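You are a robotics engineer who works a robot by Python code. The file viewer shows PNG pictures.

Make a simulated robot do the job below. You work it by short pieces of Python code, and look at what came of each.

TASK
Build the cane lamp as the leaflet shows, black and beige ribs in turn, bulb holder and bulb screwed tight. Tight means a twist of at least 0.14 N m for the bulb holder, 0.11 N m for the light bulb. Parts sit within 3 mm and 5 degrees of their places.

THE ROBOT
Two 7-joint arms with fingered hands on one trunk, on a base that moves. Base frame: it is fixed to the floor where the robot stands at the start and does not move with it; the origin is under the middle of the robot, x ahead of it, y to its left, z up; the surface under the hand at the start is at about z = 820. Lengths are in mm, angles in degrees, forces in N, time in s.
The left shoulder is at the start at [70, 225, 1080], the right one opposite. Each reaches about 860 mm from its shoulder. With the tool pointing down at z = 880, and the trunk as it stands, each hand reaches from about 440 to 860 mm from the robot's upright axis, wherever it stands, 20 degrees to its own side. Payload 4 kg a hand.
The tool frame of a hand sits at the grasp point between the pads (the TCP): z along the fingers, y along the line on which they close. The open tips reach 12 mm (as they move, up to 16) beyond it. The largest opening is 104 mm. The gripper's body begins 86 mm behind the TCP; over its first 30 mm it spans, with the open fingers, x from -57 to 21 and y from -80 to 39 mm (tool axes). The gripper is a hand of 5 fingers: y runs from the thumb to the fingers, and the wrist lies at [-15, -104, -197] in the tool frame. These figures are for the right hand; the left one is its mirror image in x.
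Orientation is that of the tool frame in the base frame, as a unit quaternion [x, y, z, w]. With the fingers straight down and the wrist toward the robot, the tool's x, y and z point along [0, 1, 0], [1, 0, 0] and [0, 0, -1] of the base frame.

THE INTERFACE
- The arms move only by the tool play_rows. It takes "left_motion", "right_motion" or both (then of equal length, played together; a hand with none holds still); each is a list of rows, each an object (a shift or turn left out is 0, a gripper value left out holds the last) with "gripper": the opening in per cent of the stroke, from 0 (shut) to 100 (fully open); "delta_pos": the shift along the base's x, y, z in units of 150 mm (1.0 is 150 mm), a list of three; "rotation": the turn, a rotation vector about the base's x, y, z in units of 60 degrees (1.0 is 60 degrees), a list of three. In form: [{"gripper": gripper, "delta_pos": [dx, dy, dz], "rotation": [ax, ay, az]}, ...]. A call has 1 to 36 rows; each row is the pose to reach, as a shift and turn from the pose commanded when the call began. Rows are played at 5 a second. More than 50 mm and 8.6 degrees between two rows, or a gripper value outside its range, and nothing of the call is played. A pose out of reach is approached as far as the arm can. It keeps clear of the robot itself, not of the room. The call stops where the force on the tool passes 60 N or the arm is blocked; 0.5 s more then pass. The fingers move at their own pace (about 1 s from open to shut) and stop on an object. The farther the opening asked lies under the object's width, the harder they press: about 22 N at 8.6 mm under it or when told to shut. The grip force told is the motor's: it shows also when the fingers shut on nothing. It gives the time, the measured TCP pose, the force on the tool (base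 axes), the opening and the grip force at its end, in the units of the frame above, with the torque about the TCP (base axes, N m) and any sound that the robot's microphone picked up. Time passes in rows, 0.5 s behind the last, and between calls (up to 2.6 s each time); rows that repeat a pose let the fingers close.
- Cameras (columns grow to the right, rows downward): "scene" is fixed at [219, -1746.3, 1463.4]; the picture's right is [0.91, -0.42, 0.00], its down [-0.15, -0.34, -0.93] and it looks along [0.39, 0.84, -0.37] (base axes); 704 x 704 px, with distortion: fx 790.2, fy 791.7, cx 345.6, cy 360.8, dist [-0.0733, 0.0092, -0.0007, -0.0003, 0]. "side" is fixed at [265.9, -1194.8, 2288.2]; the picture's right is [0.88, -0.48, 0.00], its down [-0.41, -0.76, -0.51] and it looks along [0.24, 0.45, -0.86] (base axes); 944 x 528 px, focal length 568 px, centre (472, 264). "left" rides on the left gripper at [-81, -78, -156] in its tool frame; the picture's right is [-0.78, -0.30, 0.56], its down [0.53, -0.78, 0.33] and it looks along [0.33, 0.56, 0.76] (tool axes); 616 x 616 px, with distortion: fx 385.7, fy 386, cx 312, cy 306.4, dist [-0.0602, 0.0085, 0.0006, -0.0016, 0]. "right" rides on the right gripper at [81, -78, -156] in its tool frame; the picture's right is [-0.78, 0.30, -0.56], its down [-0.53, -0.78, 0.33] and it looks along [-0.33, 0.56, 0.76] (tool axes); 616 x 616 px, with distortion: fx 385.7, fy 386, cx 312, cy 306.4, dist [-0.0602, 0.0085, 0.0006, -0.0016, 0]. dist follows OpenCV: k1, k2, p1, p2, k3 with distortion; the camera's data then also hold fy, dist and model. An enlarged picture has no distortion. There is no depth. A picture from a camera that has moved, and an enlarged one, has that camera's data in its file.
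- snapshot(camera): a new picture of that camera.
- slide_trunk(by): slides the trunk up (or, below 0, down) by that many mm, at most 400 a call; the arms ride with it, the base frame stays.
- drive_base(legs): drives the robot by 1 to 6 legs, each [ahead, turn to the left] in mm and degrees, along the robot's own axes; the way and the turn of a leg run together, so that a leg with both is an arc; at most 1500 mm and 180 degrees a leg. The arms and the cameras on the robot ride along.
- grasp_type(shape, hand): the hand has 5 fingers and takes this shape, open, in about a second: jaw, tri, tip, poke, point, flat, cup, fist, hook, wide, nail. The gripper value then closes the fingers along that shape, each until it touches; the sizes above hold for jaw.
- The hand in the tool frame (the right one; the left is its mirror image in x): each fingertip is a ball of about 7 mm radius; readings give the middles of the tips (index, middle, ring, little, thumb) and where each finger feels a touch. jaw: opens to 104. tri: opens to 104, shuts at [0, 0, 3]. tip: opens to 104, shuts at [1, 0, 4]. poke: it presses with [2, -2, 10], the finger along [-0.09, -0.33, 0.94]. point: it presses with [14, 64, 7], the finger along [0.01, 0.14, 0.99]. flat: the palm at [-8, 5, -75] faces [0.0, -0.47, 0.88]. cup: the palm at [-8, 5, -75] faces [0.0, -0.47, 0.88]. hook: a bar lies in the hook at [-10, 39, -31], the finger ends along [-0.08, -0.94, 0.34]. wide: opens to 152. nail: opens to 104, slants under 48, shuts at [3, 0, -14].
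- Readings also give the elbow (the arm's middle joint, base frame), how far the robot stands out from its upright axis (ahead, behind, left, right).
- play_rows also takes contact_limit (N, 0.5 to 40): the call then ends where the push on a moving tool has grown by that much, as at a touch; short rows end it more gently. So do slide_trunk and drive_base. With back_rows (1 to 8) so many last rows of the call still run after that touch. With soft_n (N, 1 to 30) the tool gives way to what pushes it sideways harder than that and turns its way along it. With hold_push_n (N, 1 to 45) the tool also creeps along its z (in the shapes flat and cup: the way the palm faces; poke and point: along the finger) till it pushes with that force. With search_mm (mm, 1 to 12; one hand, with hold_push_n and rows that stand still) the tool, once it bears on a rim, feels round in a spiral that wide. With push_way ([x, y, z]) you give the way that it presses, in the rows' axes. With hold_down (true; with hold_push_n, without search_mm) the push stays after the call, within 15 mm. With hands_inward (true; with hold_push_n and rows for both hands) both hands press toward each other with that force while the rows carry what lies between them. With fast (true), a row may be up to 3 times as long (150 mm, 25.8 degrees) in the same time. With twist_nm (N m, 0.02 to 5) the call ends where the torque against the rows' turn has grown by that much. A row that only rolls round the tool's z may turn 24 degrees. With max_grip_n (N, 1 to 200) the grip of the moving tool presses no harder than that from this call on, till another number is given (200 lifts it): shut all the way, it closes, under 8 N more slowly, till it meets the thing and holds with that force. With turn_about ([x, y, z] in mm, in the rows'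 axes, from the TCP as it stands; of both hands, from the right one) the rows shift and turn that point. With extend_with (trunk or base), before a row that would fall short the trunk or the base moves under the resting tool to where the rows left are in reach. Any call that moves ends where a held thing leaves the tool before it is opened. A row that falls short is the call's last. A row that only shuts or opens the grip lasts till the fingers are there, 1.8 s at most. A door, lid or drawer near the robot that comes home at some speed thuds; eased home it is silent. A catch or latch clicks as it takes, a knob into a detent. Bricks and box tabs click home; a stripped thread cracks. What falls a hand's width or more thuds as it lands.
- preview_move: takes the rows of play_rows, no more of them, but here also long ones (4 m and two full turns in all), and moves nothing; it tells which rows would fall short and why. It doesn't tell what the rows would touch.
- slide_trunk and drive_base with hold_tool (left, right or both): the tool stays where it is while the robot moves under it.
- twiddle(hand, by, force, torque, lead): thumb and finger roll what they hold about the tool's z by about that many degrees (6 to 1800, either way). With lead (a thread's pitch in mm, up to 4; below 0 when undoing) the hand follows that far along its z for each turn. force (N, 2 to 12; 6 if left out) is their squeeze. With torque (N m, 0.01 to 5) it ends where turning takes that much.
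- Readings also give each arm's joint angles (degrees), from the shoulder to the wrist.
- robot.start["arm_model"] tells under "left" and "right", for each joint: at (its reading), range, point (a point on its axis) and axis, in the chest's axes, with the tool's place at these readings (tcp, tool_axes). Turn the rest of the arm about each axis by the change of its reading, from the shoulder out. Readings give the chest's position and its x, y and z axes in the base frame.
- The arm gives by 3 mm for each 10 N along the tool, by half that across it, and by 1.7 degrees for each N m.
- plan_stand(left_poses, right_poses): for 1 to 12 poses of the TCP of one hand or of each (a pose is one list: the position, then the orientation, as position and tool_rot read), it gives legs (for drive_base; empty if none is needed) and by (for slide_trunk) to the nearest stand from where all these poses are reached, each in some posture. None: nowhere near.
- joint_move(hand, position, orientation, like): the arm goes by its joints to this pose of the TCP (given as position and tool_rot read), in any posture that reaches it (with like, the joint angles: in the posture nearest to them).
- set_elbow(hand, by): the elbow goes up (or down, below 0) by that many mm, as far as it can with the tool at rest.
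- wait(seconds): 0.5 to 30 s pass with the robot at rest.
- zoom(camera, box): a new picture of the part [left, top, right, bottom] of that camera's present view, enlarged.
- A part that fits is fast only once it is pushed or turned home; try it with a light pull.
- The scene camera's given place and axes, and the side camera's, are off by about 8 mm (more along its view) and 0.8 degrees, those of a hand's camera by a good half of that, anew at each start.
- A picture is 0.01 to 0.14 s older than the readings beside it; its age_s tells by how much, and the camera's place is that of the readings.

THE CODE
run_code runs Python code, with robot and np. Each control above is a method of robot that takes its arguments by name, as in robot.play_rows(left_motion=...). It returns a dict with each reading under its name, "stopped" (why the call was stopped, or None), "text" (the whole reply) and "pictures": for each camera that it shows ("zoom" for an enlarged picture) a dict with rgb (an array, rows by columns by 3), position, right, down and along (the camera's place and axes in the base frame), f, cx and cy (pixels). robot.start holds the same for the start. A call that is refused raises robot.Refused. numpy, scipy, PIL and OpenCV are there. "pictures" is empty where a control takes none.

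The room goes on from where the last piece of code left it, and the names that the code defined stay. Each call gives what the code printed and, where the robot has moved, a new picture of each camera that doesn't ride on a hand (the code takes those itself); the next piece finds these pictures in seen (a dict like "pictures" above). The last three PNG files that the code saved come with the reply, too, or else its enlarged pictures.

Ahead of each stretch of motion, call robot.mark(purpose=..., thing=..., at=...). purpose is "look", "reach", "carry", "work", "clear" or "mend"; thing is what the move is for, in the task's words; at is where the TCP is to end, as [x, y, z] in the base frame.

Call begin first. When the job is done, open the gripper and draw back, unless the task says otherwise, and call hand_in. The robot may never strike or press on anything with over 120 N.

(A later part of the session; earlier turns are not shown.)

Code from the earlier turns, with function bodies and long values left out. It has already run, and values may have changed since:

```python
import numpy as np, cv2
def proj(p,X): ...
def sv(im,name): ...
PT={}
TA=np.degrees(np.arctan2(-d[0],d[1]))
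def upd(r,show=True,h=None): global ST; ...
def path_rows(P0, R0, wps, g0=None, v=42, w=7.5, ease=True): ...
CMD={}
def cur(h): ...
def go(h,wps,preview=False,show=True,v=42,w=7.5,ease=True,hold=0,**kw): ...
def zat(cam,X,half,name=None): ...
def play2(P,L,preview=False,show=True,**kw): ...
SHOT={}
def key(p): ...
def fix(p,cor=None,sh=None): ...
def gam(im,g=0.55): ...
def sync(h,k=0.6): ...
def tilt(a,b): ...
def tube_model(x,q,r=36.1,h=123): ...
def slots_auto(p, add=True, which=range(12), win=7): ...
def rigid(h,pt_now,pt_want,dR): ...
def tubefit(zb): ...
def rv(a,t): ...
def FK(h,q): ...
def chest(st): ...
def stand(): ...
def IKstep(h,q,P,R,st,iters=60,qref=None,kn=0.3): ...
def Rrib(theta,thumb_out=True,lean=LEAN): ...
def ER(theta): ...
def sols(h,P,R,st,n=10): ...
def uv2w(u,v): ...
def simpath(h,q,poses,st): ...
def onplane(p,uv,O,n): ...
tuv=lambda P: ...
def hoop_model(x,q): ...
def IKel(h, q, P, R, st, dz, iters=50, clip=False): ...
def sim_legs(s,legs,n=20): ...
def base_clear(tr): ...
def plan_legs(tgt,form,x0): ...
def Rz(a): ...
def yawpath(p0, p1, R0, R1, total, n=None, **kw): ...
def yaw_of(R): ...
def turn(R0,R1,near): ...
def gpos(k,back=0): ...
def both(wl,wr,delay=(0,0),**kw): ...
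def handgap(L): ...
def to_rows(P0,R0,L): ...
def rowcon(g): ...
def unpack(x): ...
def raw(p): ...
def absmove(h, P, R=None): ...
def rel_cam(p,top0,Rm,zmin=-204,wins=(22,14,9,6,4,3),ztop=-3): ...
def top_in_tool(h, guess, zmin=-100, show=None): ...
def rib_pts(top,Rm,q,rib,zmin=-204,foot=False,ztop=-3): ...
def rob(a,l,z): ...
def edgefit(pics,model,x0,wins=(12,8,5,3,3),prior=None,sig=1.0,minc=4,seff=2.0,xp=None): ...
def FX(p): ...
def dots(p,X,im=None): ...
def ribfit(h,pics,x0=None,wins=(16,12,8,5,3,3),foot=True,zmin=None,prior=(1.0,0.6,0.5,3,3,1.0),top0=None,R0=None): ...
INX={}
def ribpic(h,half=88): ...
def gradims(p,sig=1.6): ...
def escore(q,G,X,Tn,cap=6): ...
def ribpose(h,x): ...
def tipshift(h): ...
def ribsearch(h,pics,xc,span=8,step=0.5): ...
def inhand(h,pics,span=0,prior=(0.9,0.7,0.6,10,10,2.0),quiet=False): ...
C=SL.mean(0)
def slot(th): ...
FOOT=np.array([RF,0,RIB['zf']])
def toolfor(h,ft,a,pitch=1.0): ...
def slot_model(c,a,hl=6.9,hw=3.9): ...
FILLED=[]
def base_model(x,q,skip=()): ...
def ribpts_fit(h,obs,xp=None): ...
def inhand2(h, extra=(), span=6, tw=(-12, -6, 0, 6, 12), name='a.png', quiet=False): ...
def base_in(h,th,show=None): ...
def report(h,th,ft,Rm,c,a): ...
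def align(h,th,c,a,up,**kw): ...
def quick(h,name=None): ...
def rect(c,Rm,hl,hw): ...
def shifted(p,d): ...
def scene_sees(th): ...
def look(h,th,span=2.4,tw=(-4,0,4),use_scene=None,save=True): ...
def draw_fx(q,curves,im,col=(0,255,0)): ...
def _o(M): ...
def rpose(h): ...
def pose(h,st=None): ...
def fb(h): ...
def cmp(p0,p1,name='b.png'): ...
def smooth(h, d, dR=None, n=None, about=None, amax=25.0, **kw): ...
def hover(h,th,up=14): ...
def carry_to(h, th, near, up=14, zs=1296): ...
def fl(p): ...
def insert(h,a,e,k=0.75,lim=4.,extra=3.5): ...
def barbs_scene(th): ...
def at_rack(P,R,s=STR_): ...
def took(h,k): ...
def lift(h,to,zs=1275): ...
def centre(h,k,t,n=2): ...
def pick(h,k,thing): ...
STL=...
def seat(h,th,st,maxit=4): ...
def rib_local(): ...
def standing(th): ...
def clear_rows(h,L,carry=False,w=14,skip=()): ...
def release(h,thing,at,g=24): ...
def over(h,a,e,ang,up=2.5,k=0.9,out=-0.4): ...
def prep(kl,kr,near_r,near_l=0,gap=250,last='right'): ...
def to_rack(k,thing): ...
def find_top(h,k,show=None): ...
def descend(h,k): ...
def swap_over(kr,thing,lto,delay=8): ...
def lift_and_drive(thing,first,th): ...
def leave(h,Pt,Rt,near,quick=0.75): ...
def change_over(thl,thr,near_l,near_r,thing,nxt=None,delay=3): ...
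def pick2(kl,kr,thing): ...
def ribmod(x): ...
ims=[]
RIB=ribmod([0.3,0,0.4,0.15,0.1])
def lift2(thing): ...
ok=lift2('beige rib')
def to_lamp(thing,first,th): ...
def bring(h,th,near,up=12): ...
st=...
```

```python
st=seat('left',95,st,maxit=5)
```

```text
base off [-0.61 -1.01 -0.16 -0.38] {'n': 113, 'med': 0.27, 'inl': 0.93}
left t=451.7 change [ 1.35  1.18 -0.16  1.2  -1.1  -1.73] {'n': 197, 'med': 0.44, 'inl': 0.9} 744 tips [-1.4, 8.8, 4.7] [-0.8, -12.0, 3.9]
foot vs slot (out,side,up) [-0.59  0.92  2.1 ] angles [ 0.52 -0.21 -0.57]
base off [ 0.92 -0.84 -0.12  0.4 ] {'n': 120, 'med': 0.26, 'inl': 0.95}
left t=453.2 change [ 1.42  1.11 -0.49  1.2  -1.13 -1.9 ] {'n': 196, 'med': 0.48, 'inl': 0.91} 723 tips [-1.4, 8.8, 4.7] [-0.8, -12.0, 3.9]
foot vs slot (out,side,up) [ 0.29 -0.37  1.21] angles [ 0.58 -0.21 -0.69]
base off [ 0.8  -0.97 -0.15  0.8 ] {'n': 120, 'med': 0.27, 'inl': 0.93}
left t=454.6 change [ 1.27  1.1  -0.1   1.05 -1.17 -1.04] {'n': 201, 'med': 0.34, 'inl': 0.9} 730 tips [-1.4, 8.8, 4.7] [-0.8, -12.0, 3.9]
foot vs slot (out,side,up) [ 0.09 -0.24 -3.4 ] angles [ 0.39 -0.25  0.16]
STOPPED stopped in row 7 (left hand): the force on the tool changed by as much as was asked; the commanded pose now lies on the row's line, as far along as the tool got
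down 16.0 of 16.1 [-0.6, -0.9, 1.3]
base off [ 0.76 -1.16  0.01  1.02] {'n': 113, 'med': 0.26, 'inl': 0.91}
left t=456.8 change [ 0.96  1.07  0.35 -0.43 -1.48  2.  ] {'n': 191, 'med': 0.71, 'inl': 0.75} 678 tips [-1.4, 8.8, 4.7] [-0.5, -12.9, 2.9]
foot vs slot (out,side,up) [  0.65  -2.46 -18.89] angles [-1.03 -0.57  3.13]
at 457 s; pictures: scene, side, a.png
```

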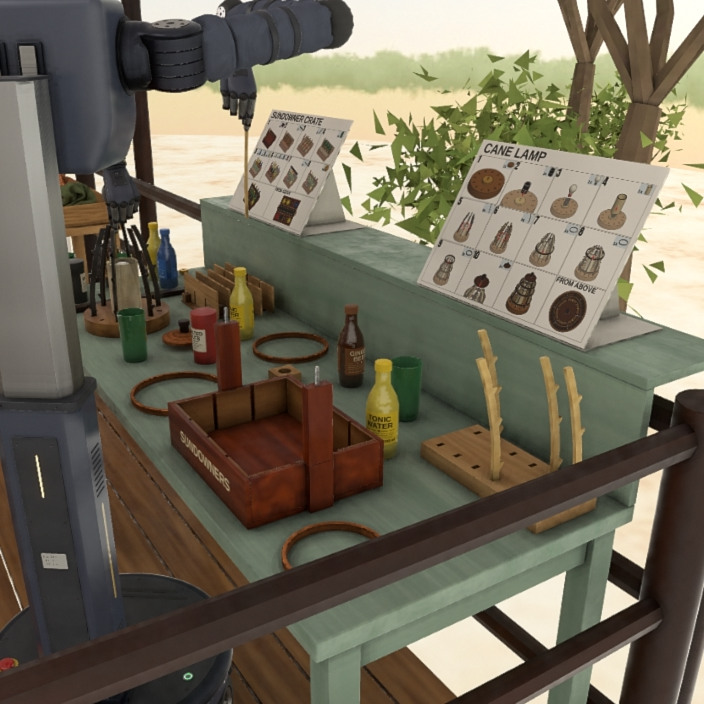

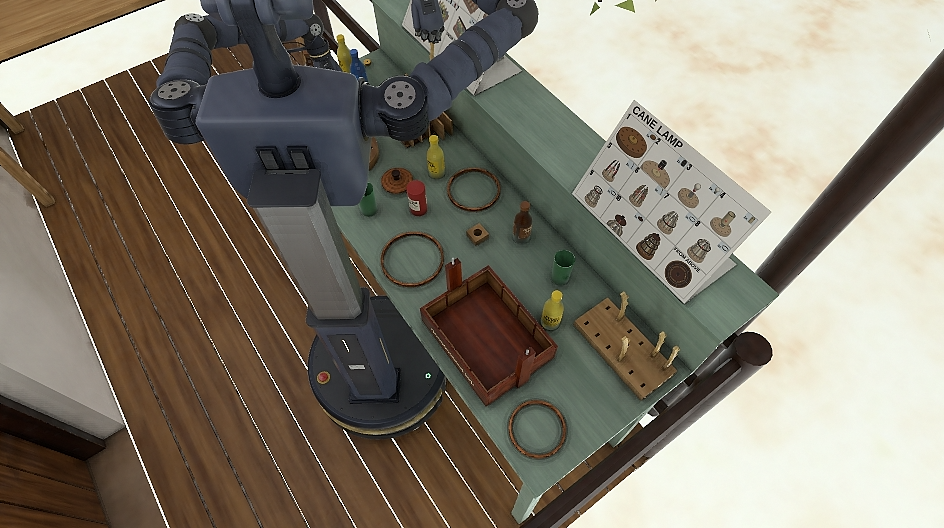

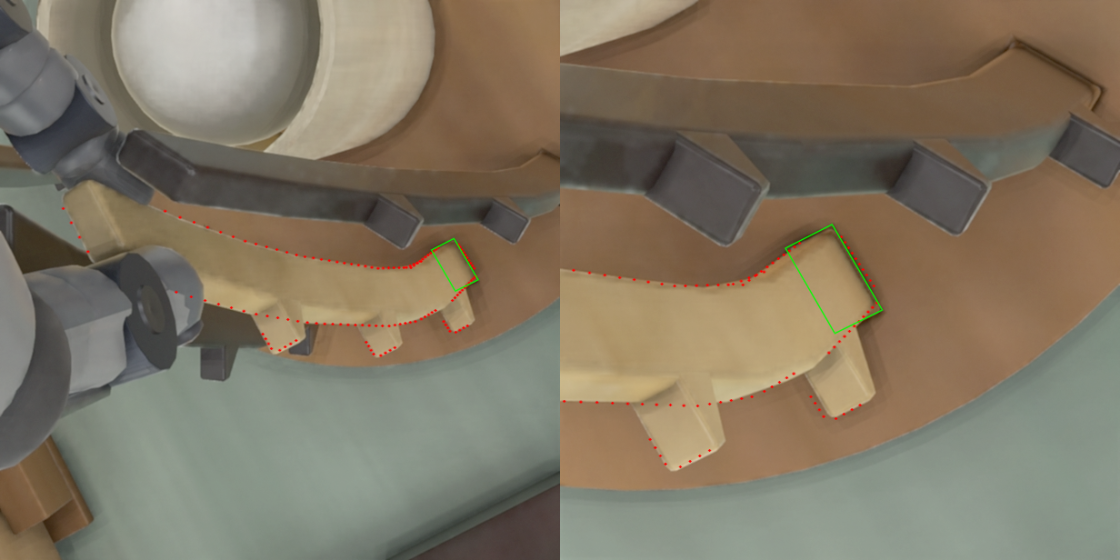

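```python
FILLED.append(95)
st=change_over(95,335,-14,-105,'beige rib',delay=2)
```

```text
gap 184 (np.float64(7.9), 1000000000.0) (np.float64(13.4), np.float64(17.0))
24 rows; every row is in reach
left fingertips at the last pose, as now bent (base frame): [[247.0, 246.0, 1164.0], [255.0, 231.0, 1226.0], [270.0, 228.0, 1233.0], [282.0, 224.0, 1239.0], [250.0, 265.0, 1173.0]]
right fingertips at the last pose, as now bent (base frame): [[539.0, 142.0, 1081.0], [533.0, 155.0, 1144.0], [540.0, 170.0, 1152.0], [544.0, 182.0, 1157.0], [557.0, 133.0, 1091.0]]
opened 25.4 [0.2, -0.7, -0.2] [509.3, 191.5, 1056.5] [0.0, 19.8, 4.2] [-0.1, -21.2, 2.6]
None
right t=464.4 change [ 1.72 -1.25 -0.24  1.16 -0.84  2.05] {'n': 116, 'med': 0.5, 'inl': 0.93} 635 foot [589.88 126.43 867.84] tips [0.6, 9.4, 3.7] [0.8, -10.6, 2.4]
base off [ 1.6   1.27 -0.08 -0.73] {'n': 126, 'med': 0.26, 'inl': 0.94}
right t=464.4 change [ 2.09 -0.14 -3.77  0.94 -0.84  2.56] {'n': 277, 'med': 0.49, 'inl': 0.91} 996 tips [0.6, 9.4, 3.7] [0.8, -10.6, 2.4]
foot vs slot (out,side,up) [ 3.28  8.39 11.07] angles [ 1.23 -0.78  1.62]
at 464 s; pictures: scene, side, a.png
```

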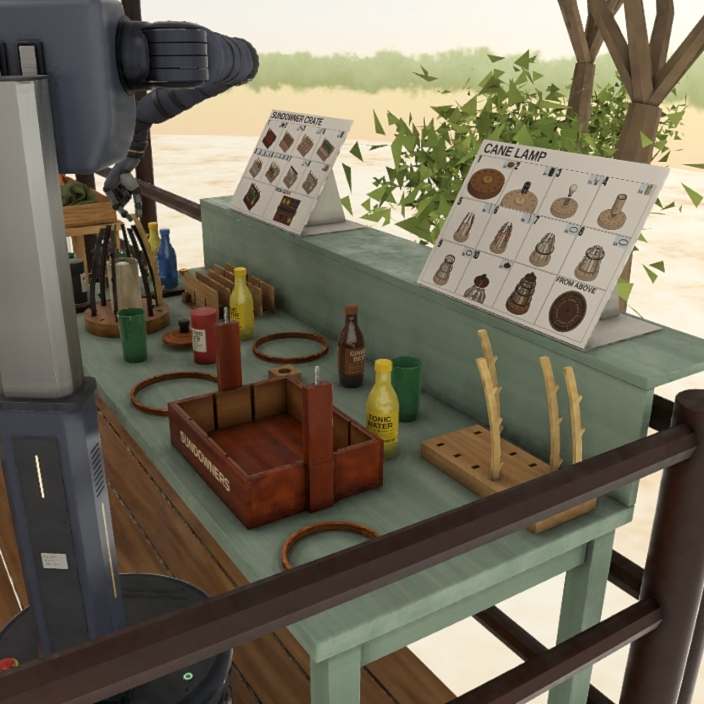

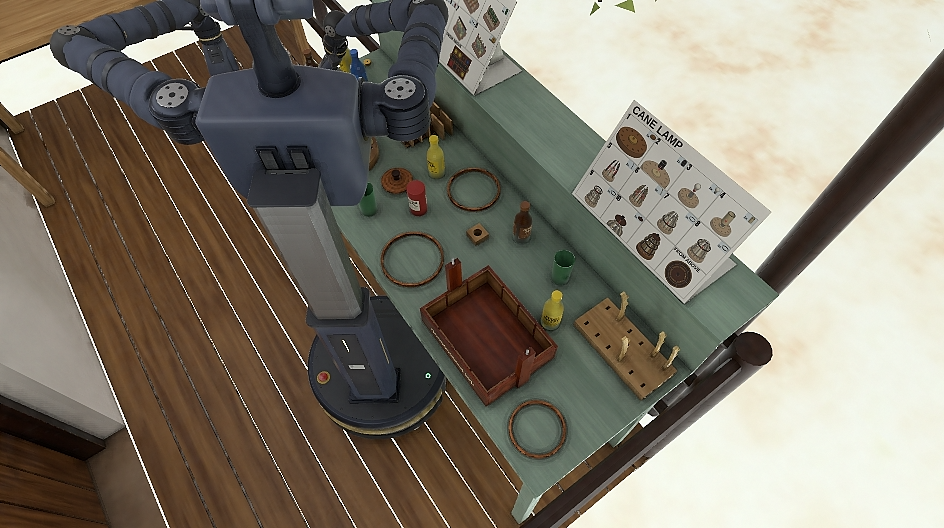

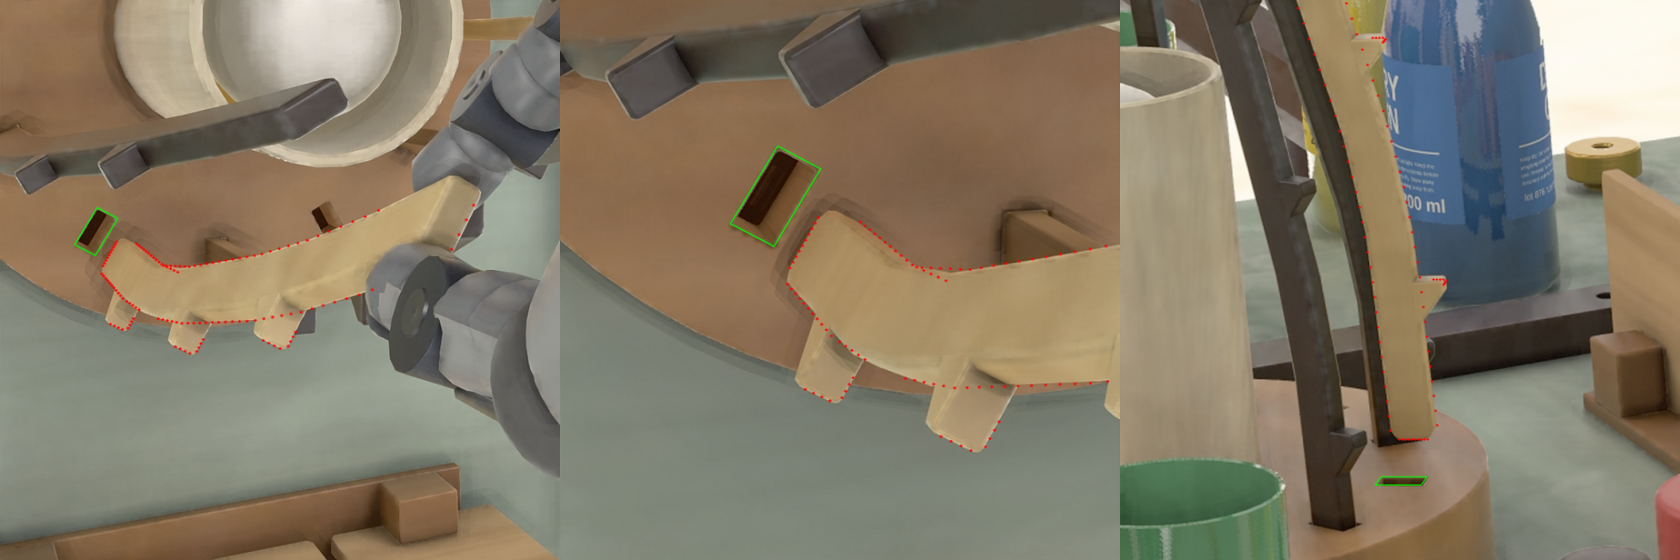

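```python
st=seat('right',335,st,maxit=5)
```

```text
base off [-0.21 -0.53 -0.11 -1.13] {'n': 111, 'med': 0.26, 'inl': 0.95}
right t=466.4 change [ 2.11 -0.02 -4.25  0.5  -0.97  2.36] {'n': 282, 'med': 0.48, 'inl': 0.88} 1014 tips [0.6, 9.4, 3.7] [0.8, -10.6, 2.4]
foot vs slot (out,side,up) [ 1.65 -1.78 -0.43] angles [ 0.73 -0.9   1.42]
base off [ 0.21  0.84 -0.12 -1.65] {'n': 112, 'med': 0.26, 'inl': 0.95}
right t=467.5 change [ 2.07 -0.02 -4.31  0.53 -0.94  2.38] {'n': 276, 'med': 0.49, 'inl': 0.87} 990 tips [0.6, 9.4, 3.7] [0.8, -10.6, 2.4]
foot vs slot (out,side,up) [-0.65 -0.21  1.8 ] angles [ 0.87 -0.92  1.41]
STOPPED stopped in row 6 (right hand): the force on the tool changed by as much as was asked; the commanded pose now lies on the row's line, as far along as the tool got
base off [-1.5 -2.4 -0.1 -0. ] {'n': 110, 'med': 0.27, 'inl': 0.95}
right t=469.1 change [ 2.2   0.19 -4.87  0.67 -0.98  2.72] {'n': 280, 'med': 0.46, 'inl': 0.86} 984 tips [0.6, 9.4, 3.7] [1.7, -12.2, 2.4]
foot vs slot (out,side,up) [-0.44  1.26 -1.25] angles [ 0.84 -0.89  1.82]
NOT IN
at 469 s; pictures: scene, side, a.png
```

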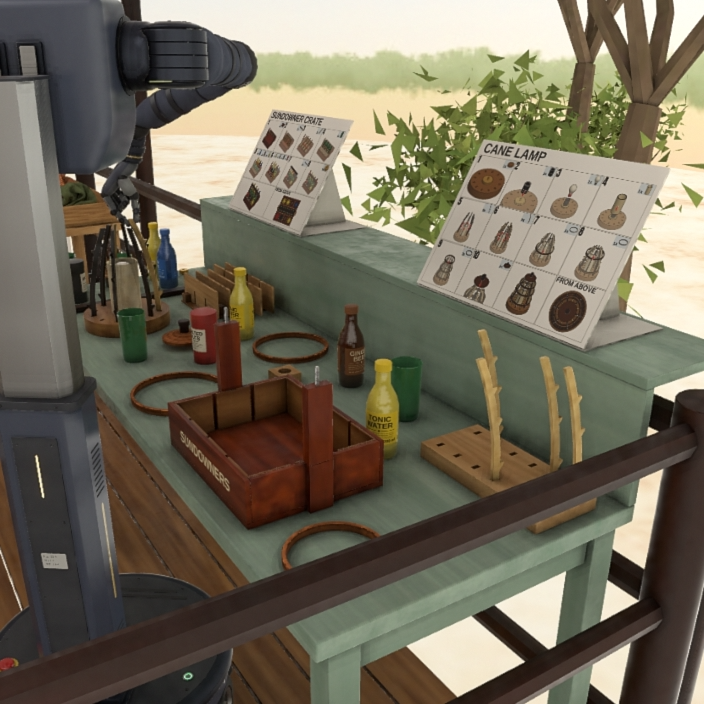

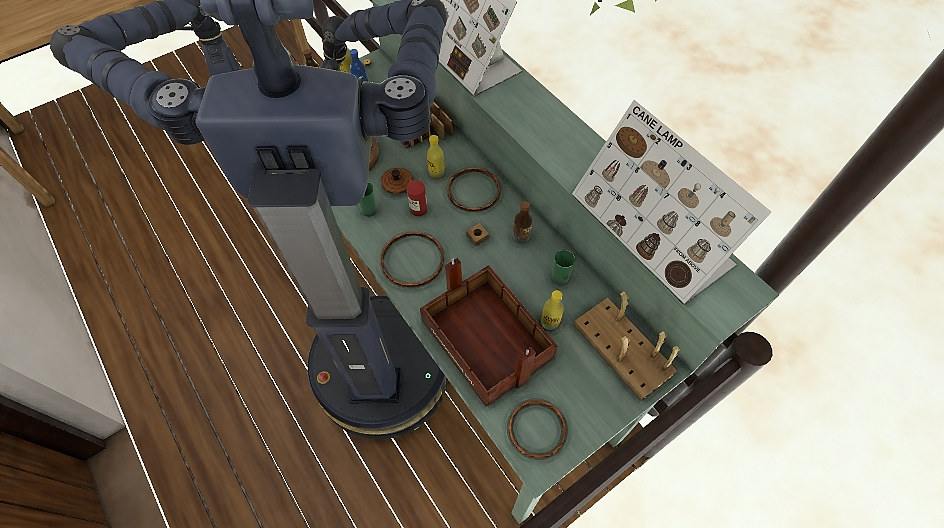

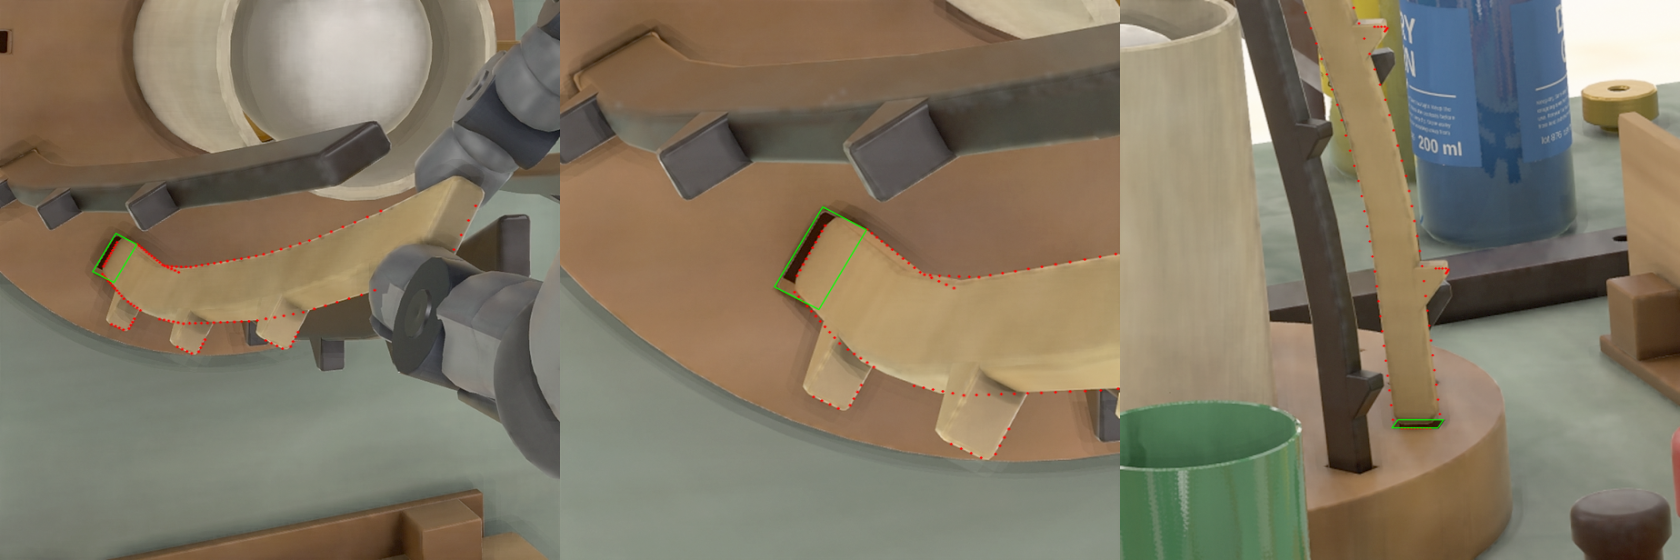

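```python
c,a,e,ang=st
robot.mark(purpose='mend',thing='beige rib',at=fl(pose('right')[0]+[0,-1,-19]))
smooth('right',Rz(a)@np.array([0.1,-1.3,0.3]))
st=look('right',335)
```

```text
base off [-0.32 -0.62 -0.07 -0.4 ] {'n': 115, 'med': 0.26, 'inl': 0.95}
right t=469.8 change [ 2.29  0.25 -5.19  0.4  -1.07  2.71] {'n': 280, 'med': 0.49, 'inl': 0.88} 992 tips [0.6, 9.4, 3.7] [1.7, -12.2, 2.4]
foot vs slot (out,side,up) [ 0.56 -0.48 -0.68] angles [ 0.66 -1.01  1.76]
at 470 s; pictures: scene, side, a.png
```

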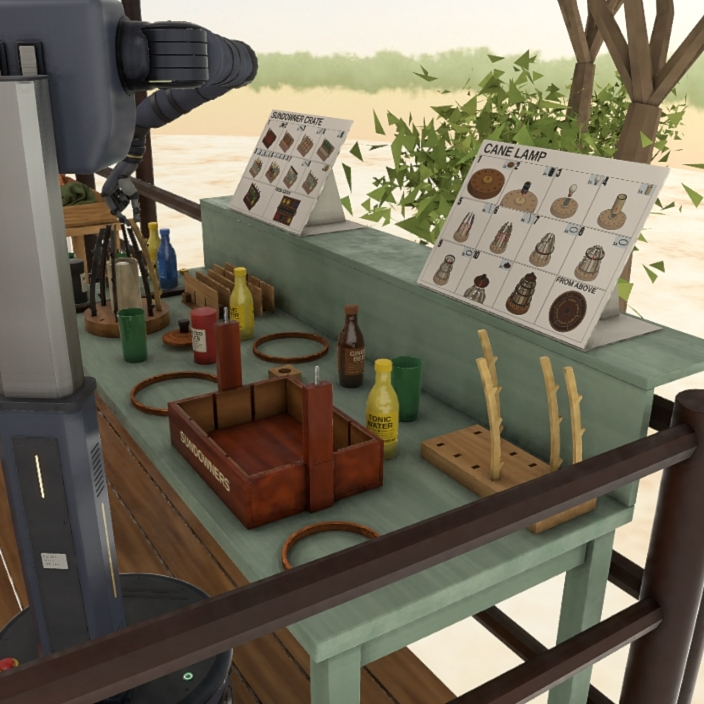

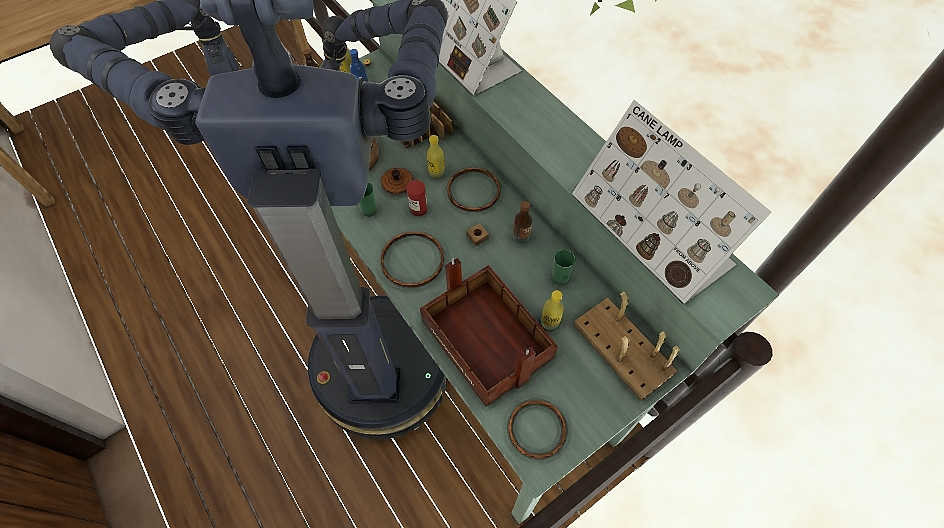

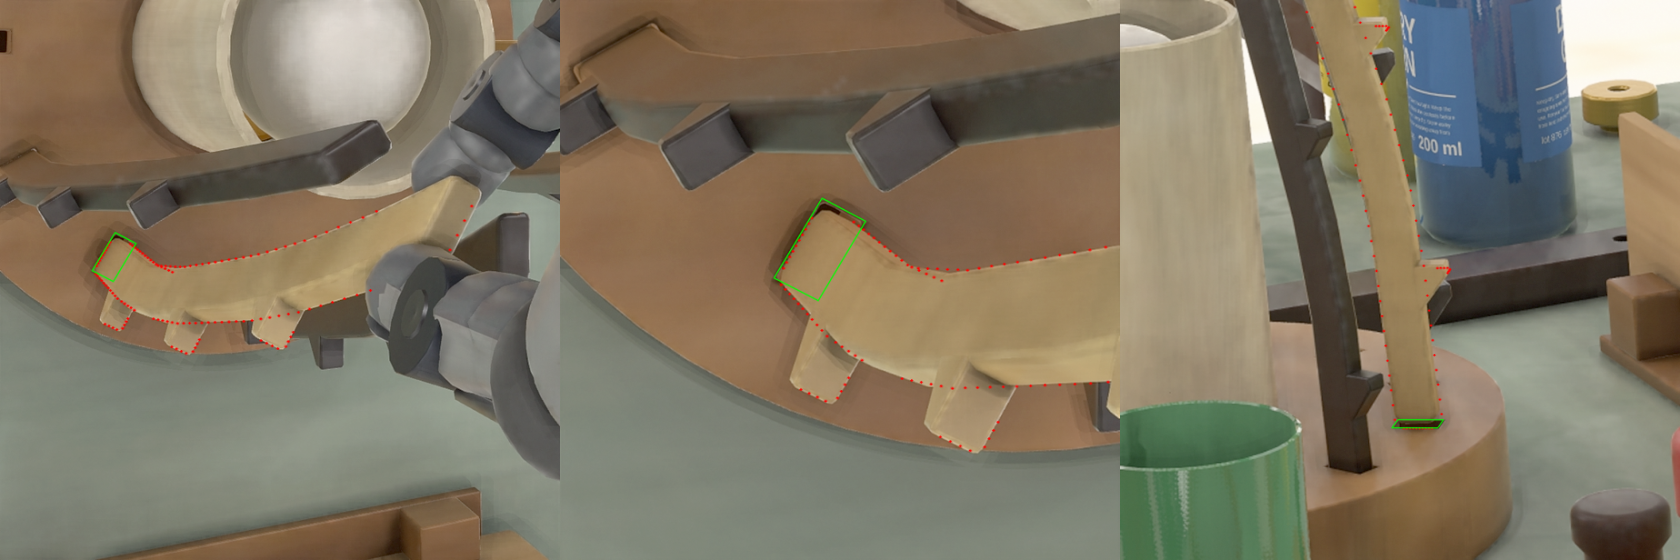

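```python
c,a,e,ang=st
robot.mark(purpose='carry',thing='beige rib',at=fl(pose('right')[0]+[0,0,-21]))
r=smooth('right',Rz(a)@np.array([-0.3,0.3,-6.5]),n=6,contact_limit=3)
st=look('right',335)
```

```text
base off [ 0.25 -1.16 -0.11 -1.25] {'n': 111, 'med': 0.22, 'inl': 0.97}
right t=471.3 change [ 1.87 -0.59 -2.18  1.44 -1.2   1.3 ] {'n': 277, 'med': 0.5, 'inl': 0.87} 965 tips [0.6, 9.4, 3.7] [1.7, -12.2, 2.4]
foot vs slot (out,side,up) [ 0.07  0.61 -3.19] angles [ 1.75 -1.27  0.36]
at 471 s; pictures: scene, side, a.png
```

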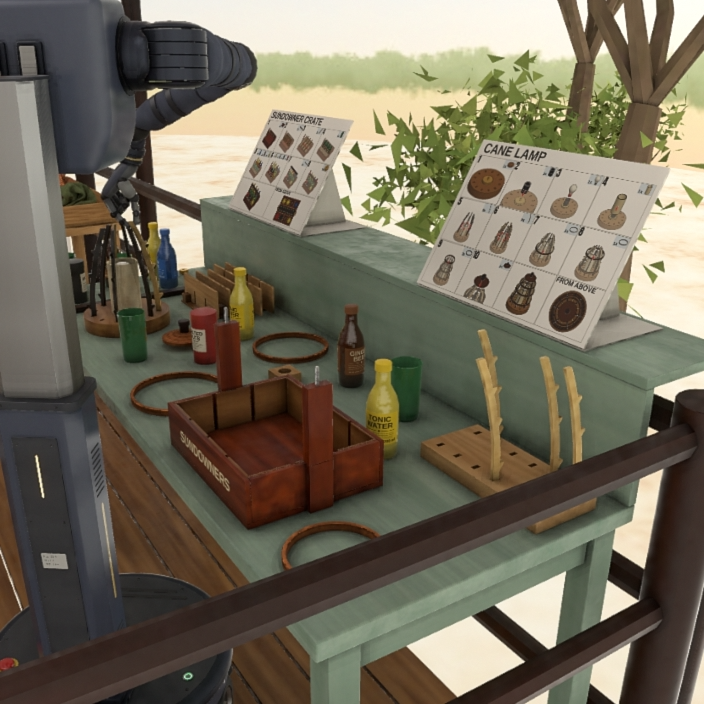

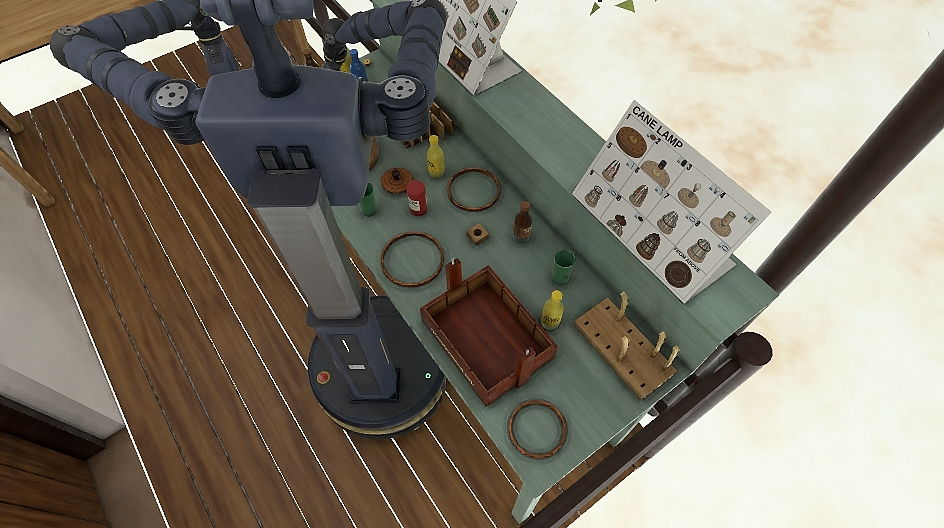

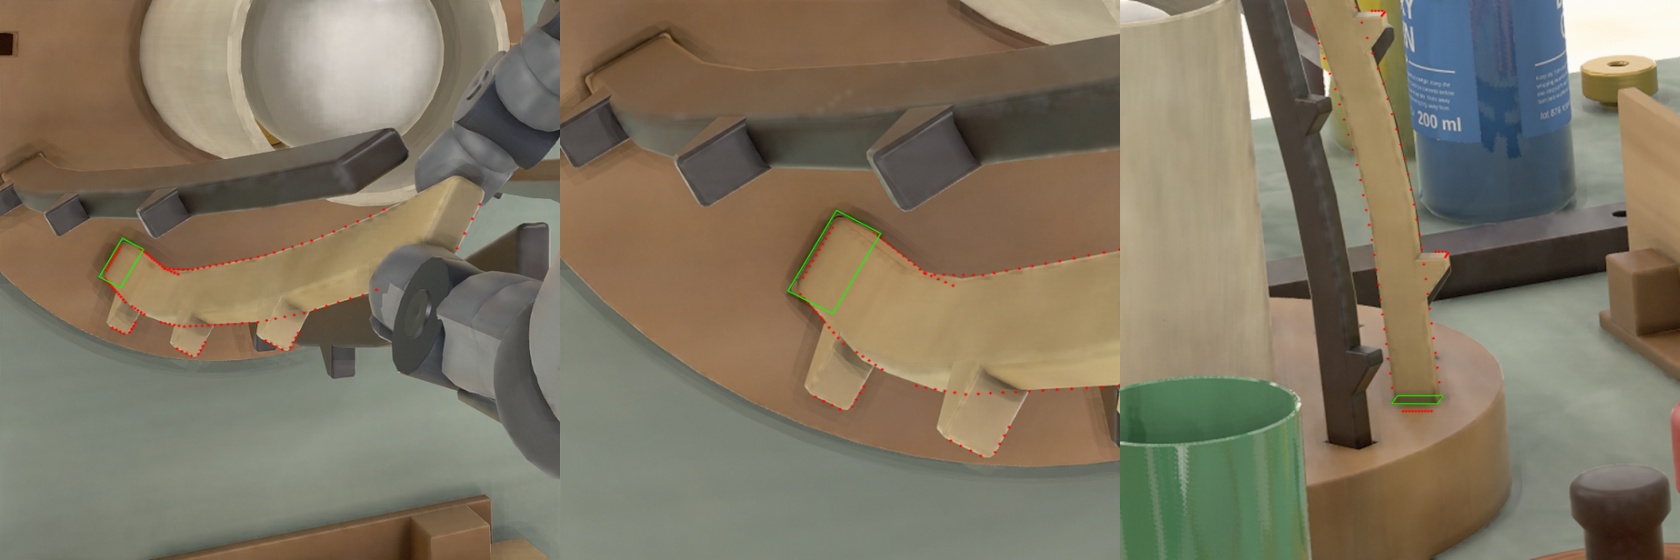

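```python
c,a,e,ang=st; z0=pose('right')[0][2]
r=smooth('right',Rz(a)@np.array([0.8,2.5,-19.]),n=7,contact_limit=4); print(z0-pose('right')[0][2],r['right_wrist_force'])
st=look('right',335)
FILLED.append(335)
P,L=prep('B1','B5',105,gap=170); r=play2(P,L,preview=True)
```

```text
STOPPED stopped in row 7 (right hand): the force on the tool changed by as much as was asked; the commanded pose now lies on the row's line, as far along as the tool got
14.587143223996463 [0.4, -0.1, 0.9]
base off [-0.26 -0.06 -0.19 -0.49] {'n': 114, 'med': 0.26, 'inl': 0.94}
right t=473.5 change [ 2.09 -0.91 -1.2   2.57 -0.99 -4.55] {'n': 261, 'med': 0.71, 'inl': 0.8} 879 tips [0.6, 9.4, 3.7] [1.7, -12.2, 2.4]
foot vs slot (out,side,up) [  0.47   2.87 -17.78] angles [ 2.8  -0.93 -5.46]
gap 56 (np.float64(39.4), 1000000000.0) (np.float64(10.0), 1000000000.0)
19 rows; every row is in reach
left fingertips at the last pose, as now bent (base frame): [[567.0, 179.0, 1102.0], [575.0, 179.0, 1158.0], [592.0, 176.0, 1168.0], [602.0, 173.0, 1174.0], [573.0, 216.0, 1119.0]]
right fingertips at the last pose, as now bent (base frame): [[743.0, 159.0, 1104.0], [732.0, 148.0, 1166.0], [715.0, 151.0, 1174.0], [703.0, 151.0, 1179.0], [746.0, 178.0, 1114.0]]
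at 473 s; pictures: scene, side, a.png
```

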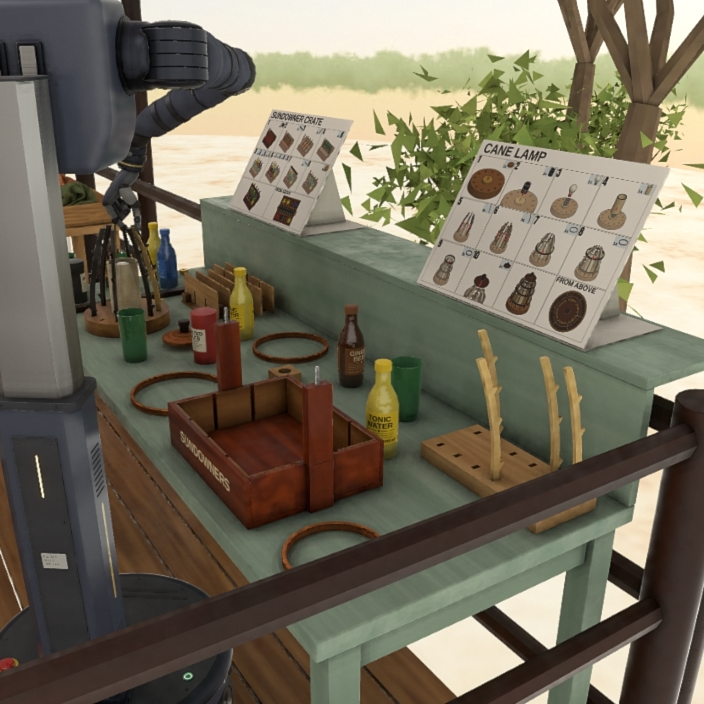

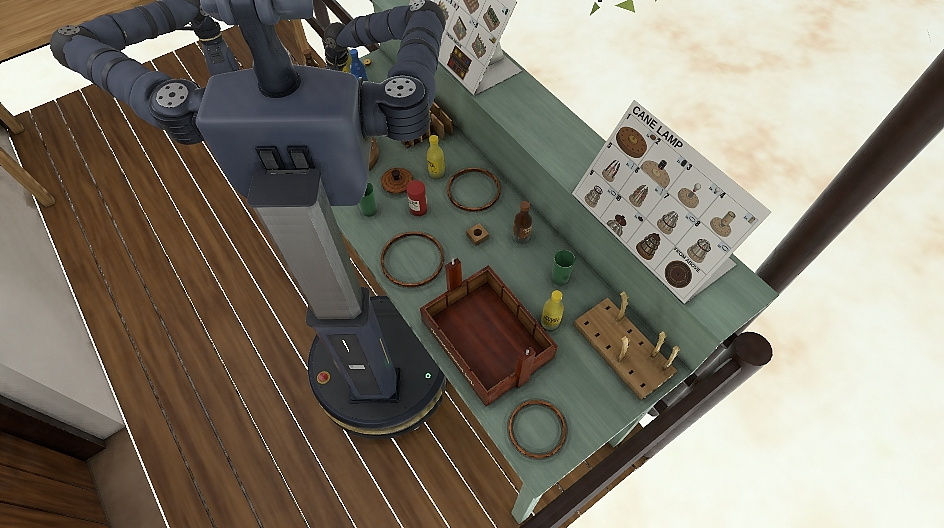

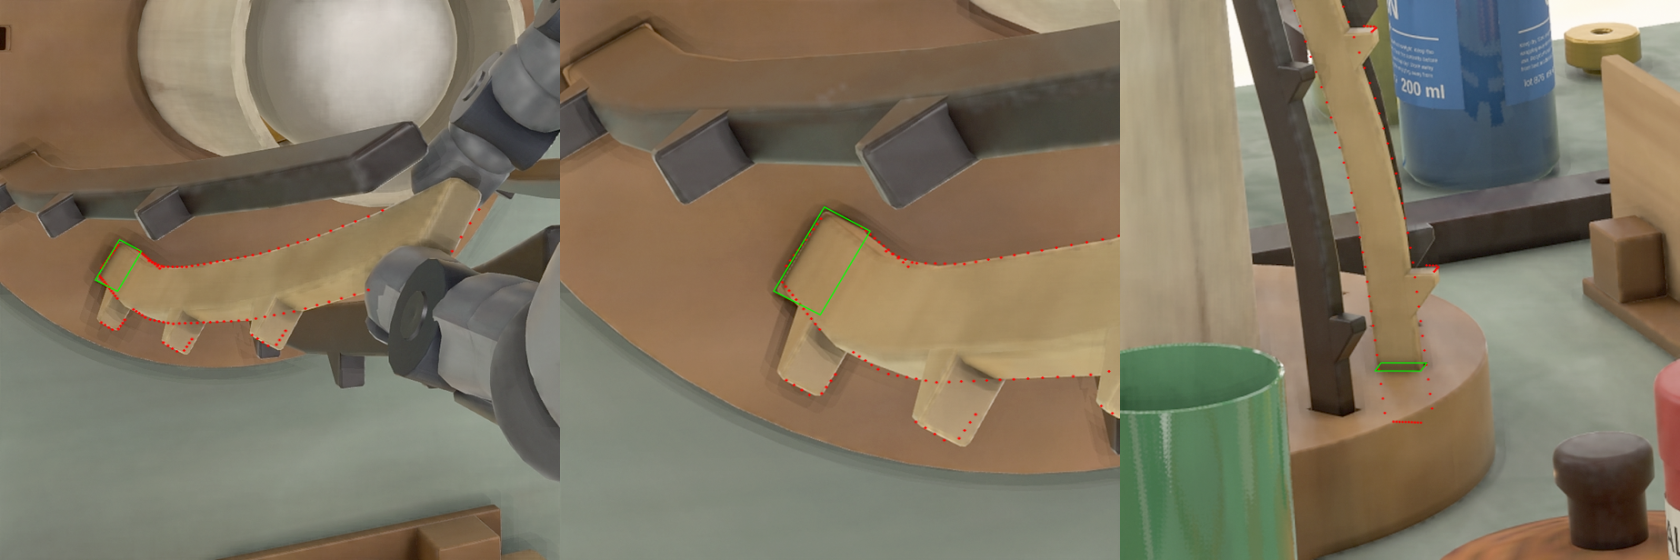

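```python
release('right','beige rib',L['right'][-1][0],24); r=play2(P,L)
sv(np.hstack([barbs_scene(335),barbs_scene(95)]),'a.png')
```

```text
opened 24.9 [-0.1, -0.2, -0.2] [540.3, 137.7, 1058.9] [0.4, 19.2, 3.7] [-0.2, -20.3, 3.0]
time: 479.3 | left_position: [570.6, 196.3, 1114.4] | left_tool_rot: [0.977, -0.082, 0.015, -0.196] | left_wrist_force: [-0.9, 0.3, 0.1] | left_moment: [-0.02, 0.0, -0.02] | left_grip_width: 25.4 | left_grasp_force: 0.1 | left_joint angles: [85.2, 5.3, -104.2, 58.1, 107.5, -80.3, -112.0] | right_position: [742.1, 167.4, 1112.6] | right_tool_rot: [0.977, -0.082, 0.015, -0.194] | right_wrist_force: [-0.8, 0.1, 0.1] | right_moment: [0.01, 0.01, -0.02] | right_grip_width: 25.3 | right_grasp_force: 0.1 | right_joint angles: [86.0, 15.6, -106.6, 53.8, -77.6, 87.2, 18.8] | left joints allow a turn about the tool's z of: [80.0, -230.0] | right joints allow a turn about the tool's z of: [330.0, -150.0] | robot x, y, heading: [324.2, -317.9, 62.4]
335 rise, tilts, shift [ 2.22 -0.32  0.25 -0.48] {'n': 116, 'med': 0.57, 'inl': 0.79}
95 rise, tilts, shift [ 9.62 -1.43 -0.   -2.13] {'n': 105, 'med': 1.19, 'inl': 0.6}
at 479 s; pictures: scene, side, a.png
```

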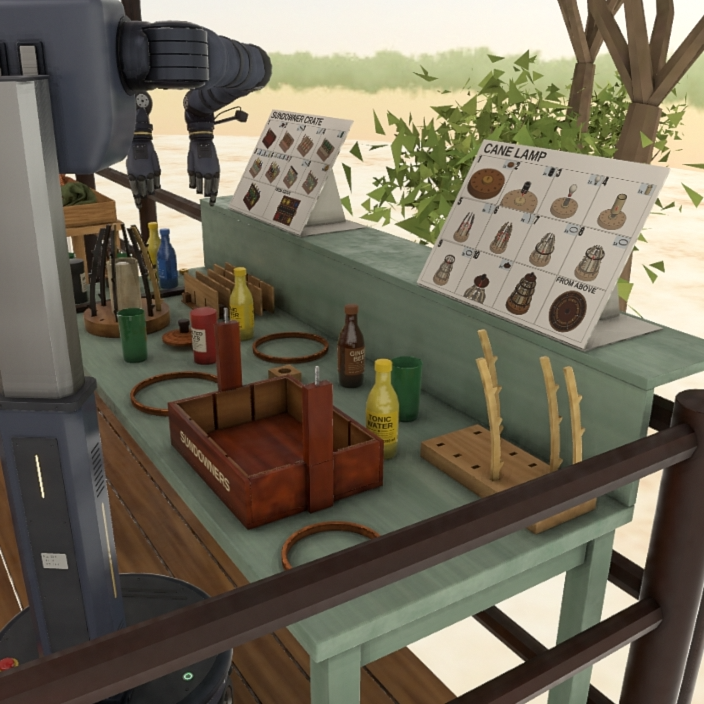

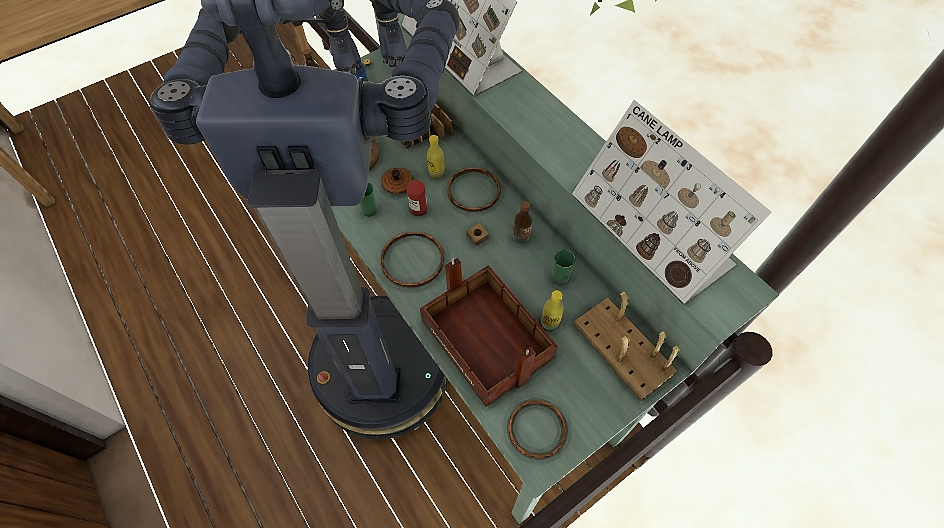

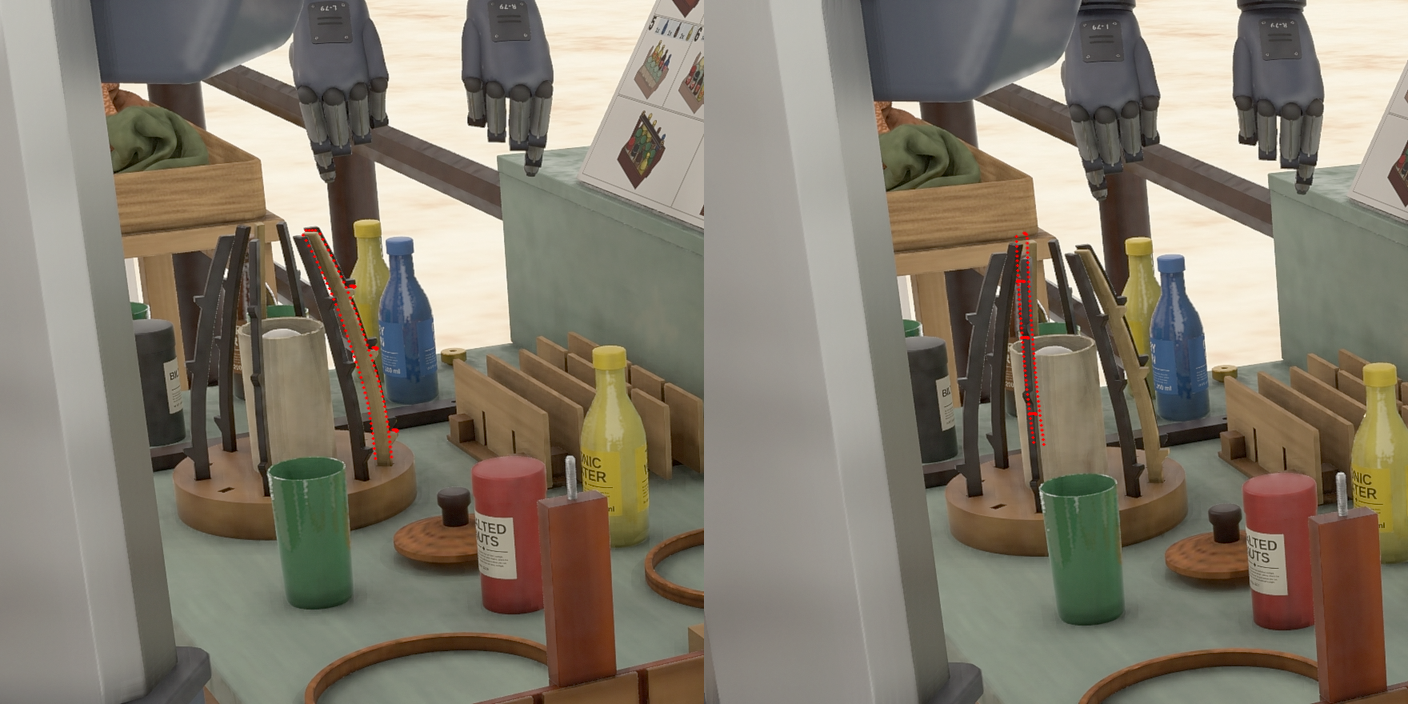

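```python
def tops_view(ths,cam='scene',half=55,name='a.png'):
    p=zat(cam,C+[0,0,195],half); q=FX(p); im=gam(p['rgb'],0.7).copy()
    for th in ths:
        c,a=slot(th); top=c+[0,0,-19.5]-Rz(a)@tilt(0,0.4)@FOOT
        X=np.array([top+Rz(a)@np.array([sx*6.3,sy*3.15,0]) for sx,sy in ((1,1),(1,-1),(-1,-1),(-1,1))])
        uv=proj(q,X); cv2.polylines(im,[np.round(uv).astype(np.int32)],True,(255,0,0) if th%60==5 else (0,0,255),1)
        cv2.putText(im,str(th),tuple(int(v) for v in uv.mean(0)+[-10,-22]),cv2.FONT_HERSHEY_SIMPLEX,0.4,(0,90,0),1)
    if name: sv(im,name)
    return im
im=tops_view(FILLED,name=None); p=zat('left',C+[0,0,130],130)
sv(np.hstack([im,cv2.resize(gam(p['rgb'],0.7),(704,704))]),'a.png')
```

```text
at 479 s; pictures: a.png
```

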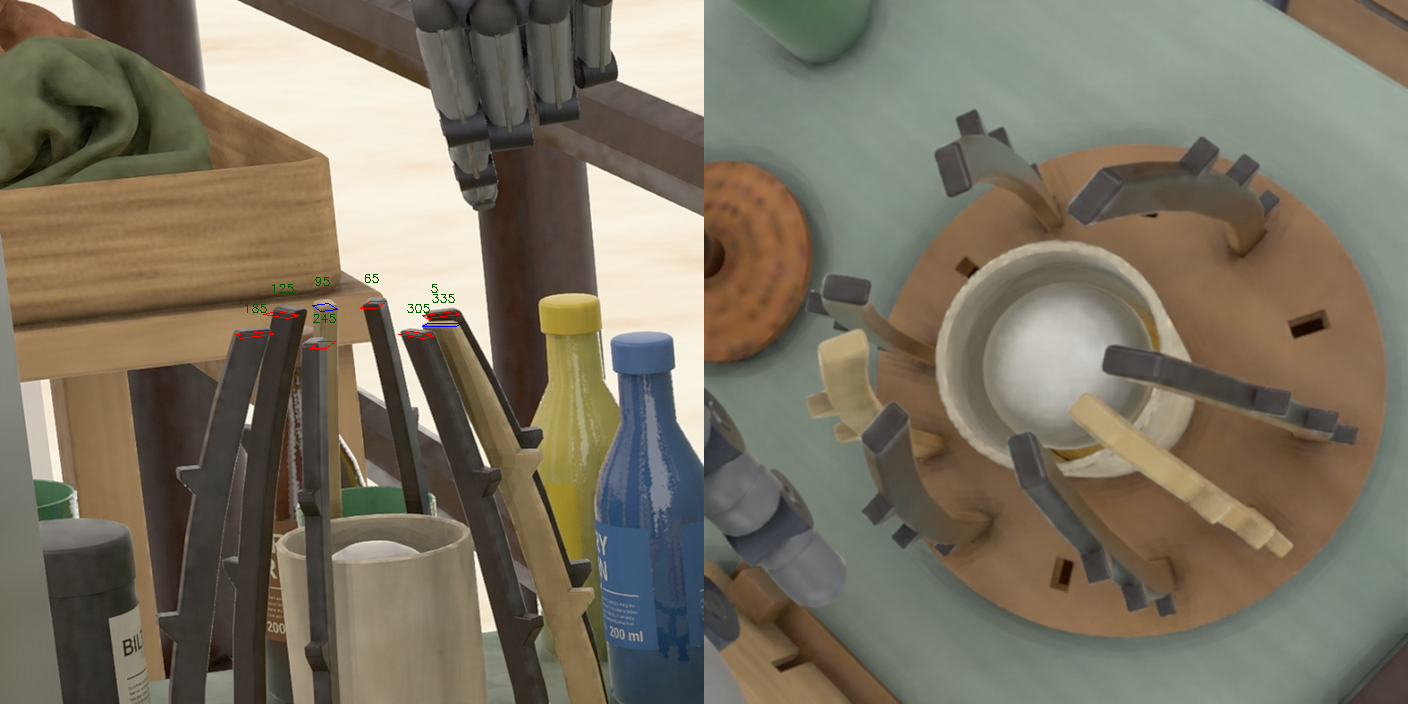

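```python
r=to_rack('B1','beige rib'); print(pose('left')[0]-gpos('B1',70))
if not r['stopped']: ok=pick2('B1','B5','beige rib')
```

```text
[[-446.2, 41.5], [60.0, -114.8]] err [0. 0.] clear (47, 65)
None (306.0, -712.1, -9.8, 1447.9)
[0.49 7.82 2.98]
left B1 top off [ 0.1  -1.49 -0.02 -0.11] {'n': 105, 'med': 0.27, 'inl': 0.92}
right B5 top off [ 0.68 -1.5  -0.1  -0.1 ] {'n': 107, 'med': 0.25, 'inl': 0.97}
gap 55
left top in tool [ 0.02  0.67 -7.46] {'n': 92, 'med': 0.23, 'inl': 0.96}
right top in tool [ 1.19  0.99 -6.03] {'n': 100, 'med': 0.45, 'inl': 0.94}
left top in tool [-0.07  0.07 -7.88] {'n': 84, 'med': 0.38, 'inl': 0.86}
tips [-0.5, 10.4, 3.9] [0.4, -12.1, 2.3] width 7.0 force 6.8 [[-1.0, 4.9, 3.5], None, None, None, [-0.1, -7.2, 2.5]]
right top in tool [ 0.35 -0.37 -5.94] {'n': 89, 'med': 0.52, 'inl': 0.83}
tips [1.9, 9.5, 3.4] [0.1, -13.1, 2.8] width 6.9 force 7.0 [[1.8, 5.4, 3.6], None, None, None, [1.2, -7.3, 3.0]]
at 490 s; pictures: scene, side, b.png, c.png, a.png
```

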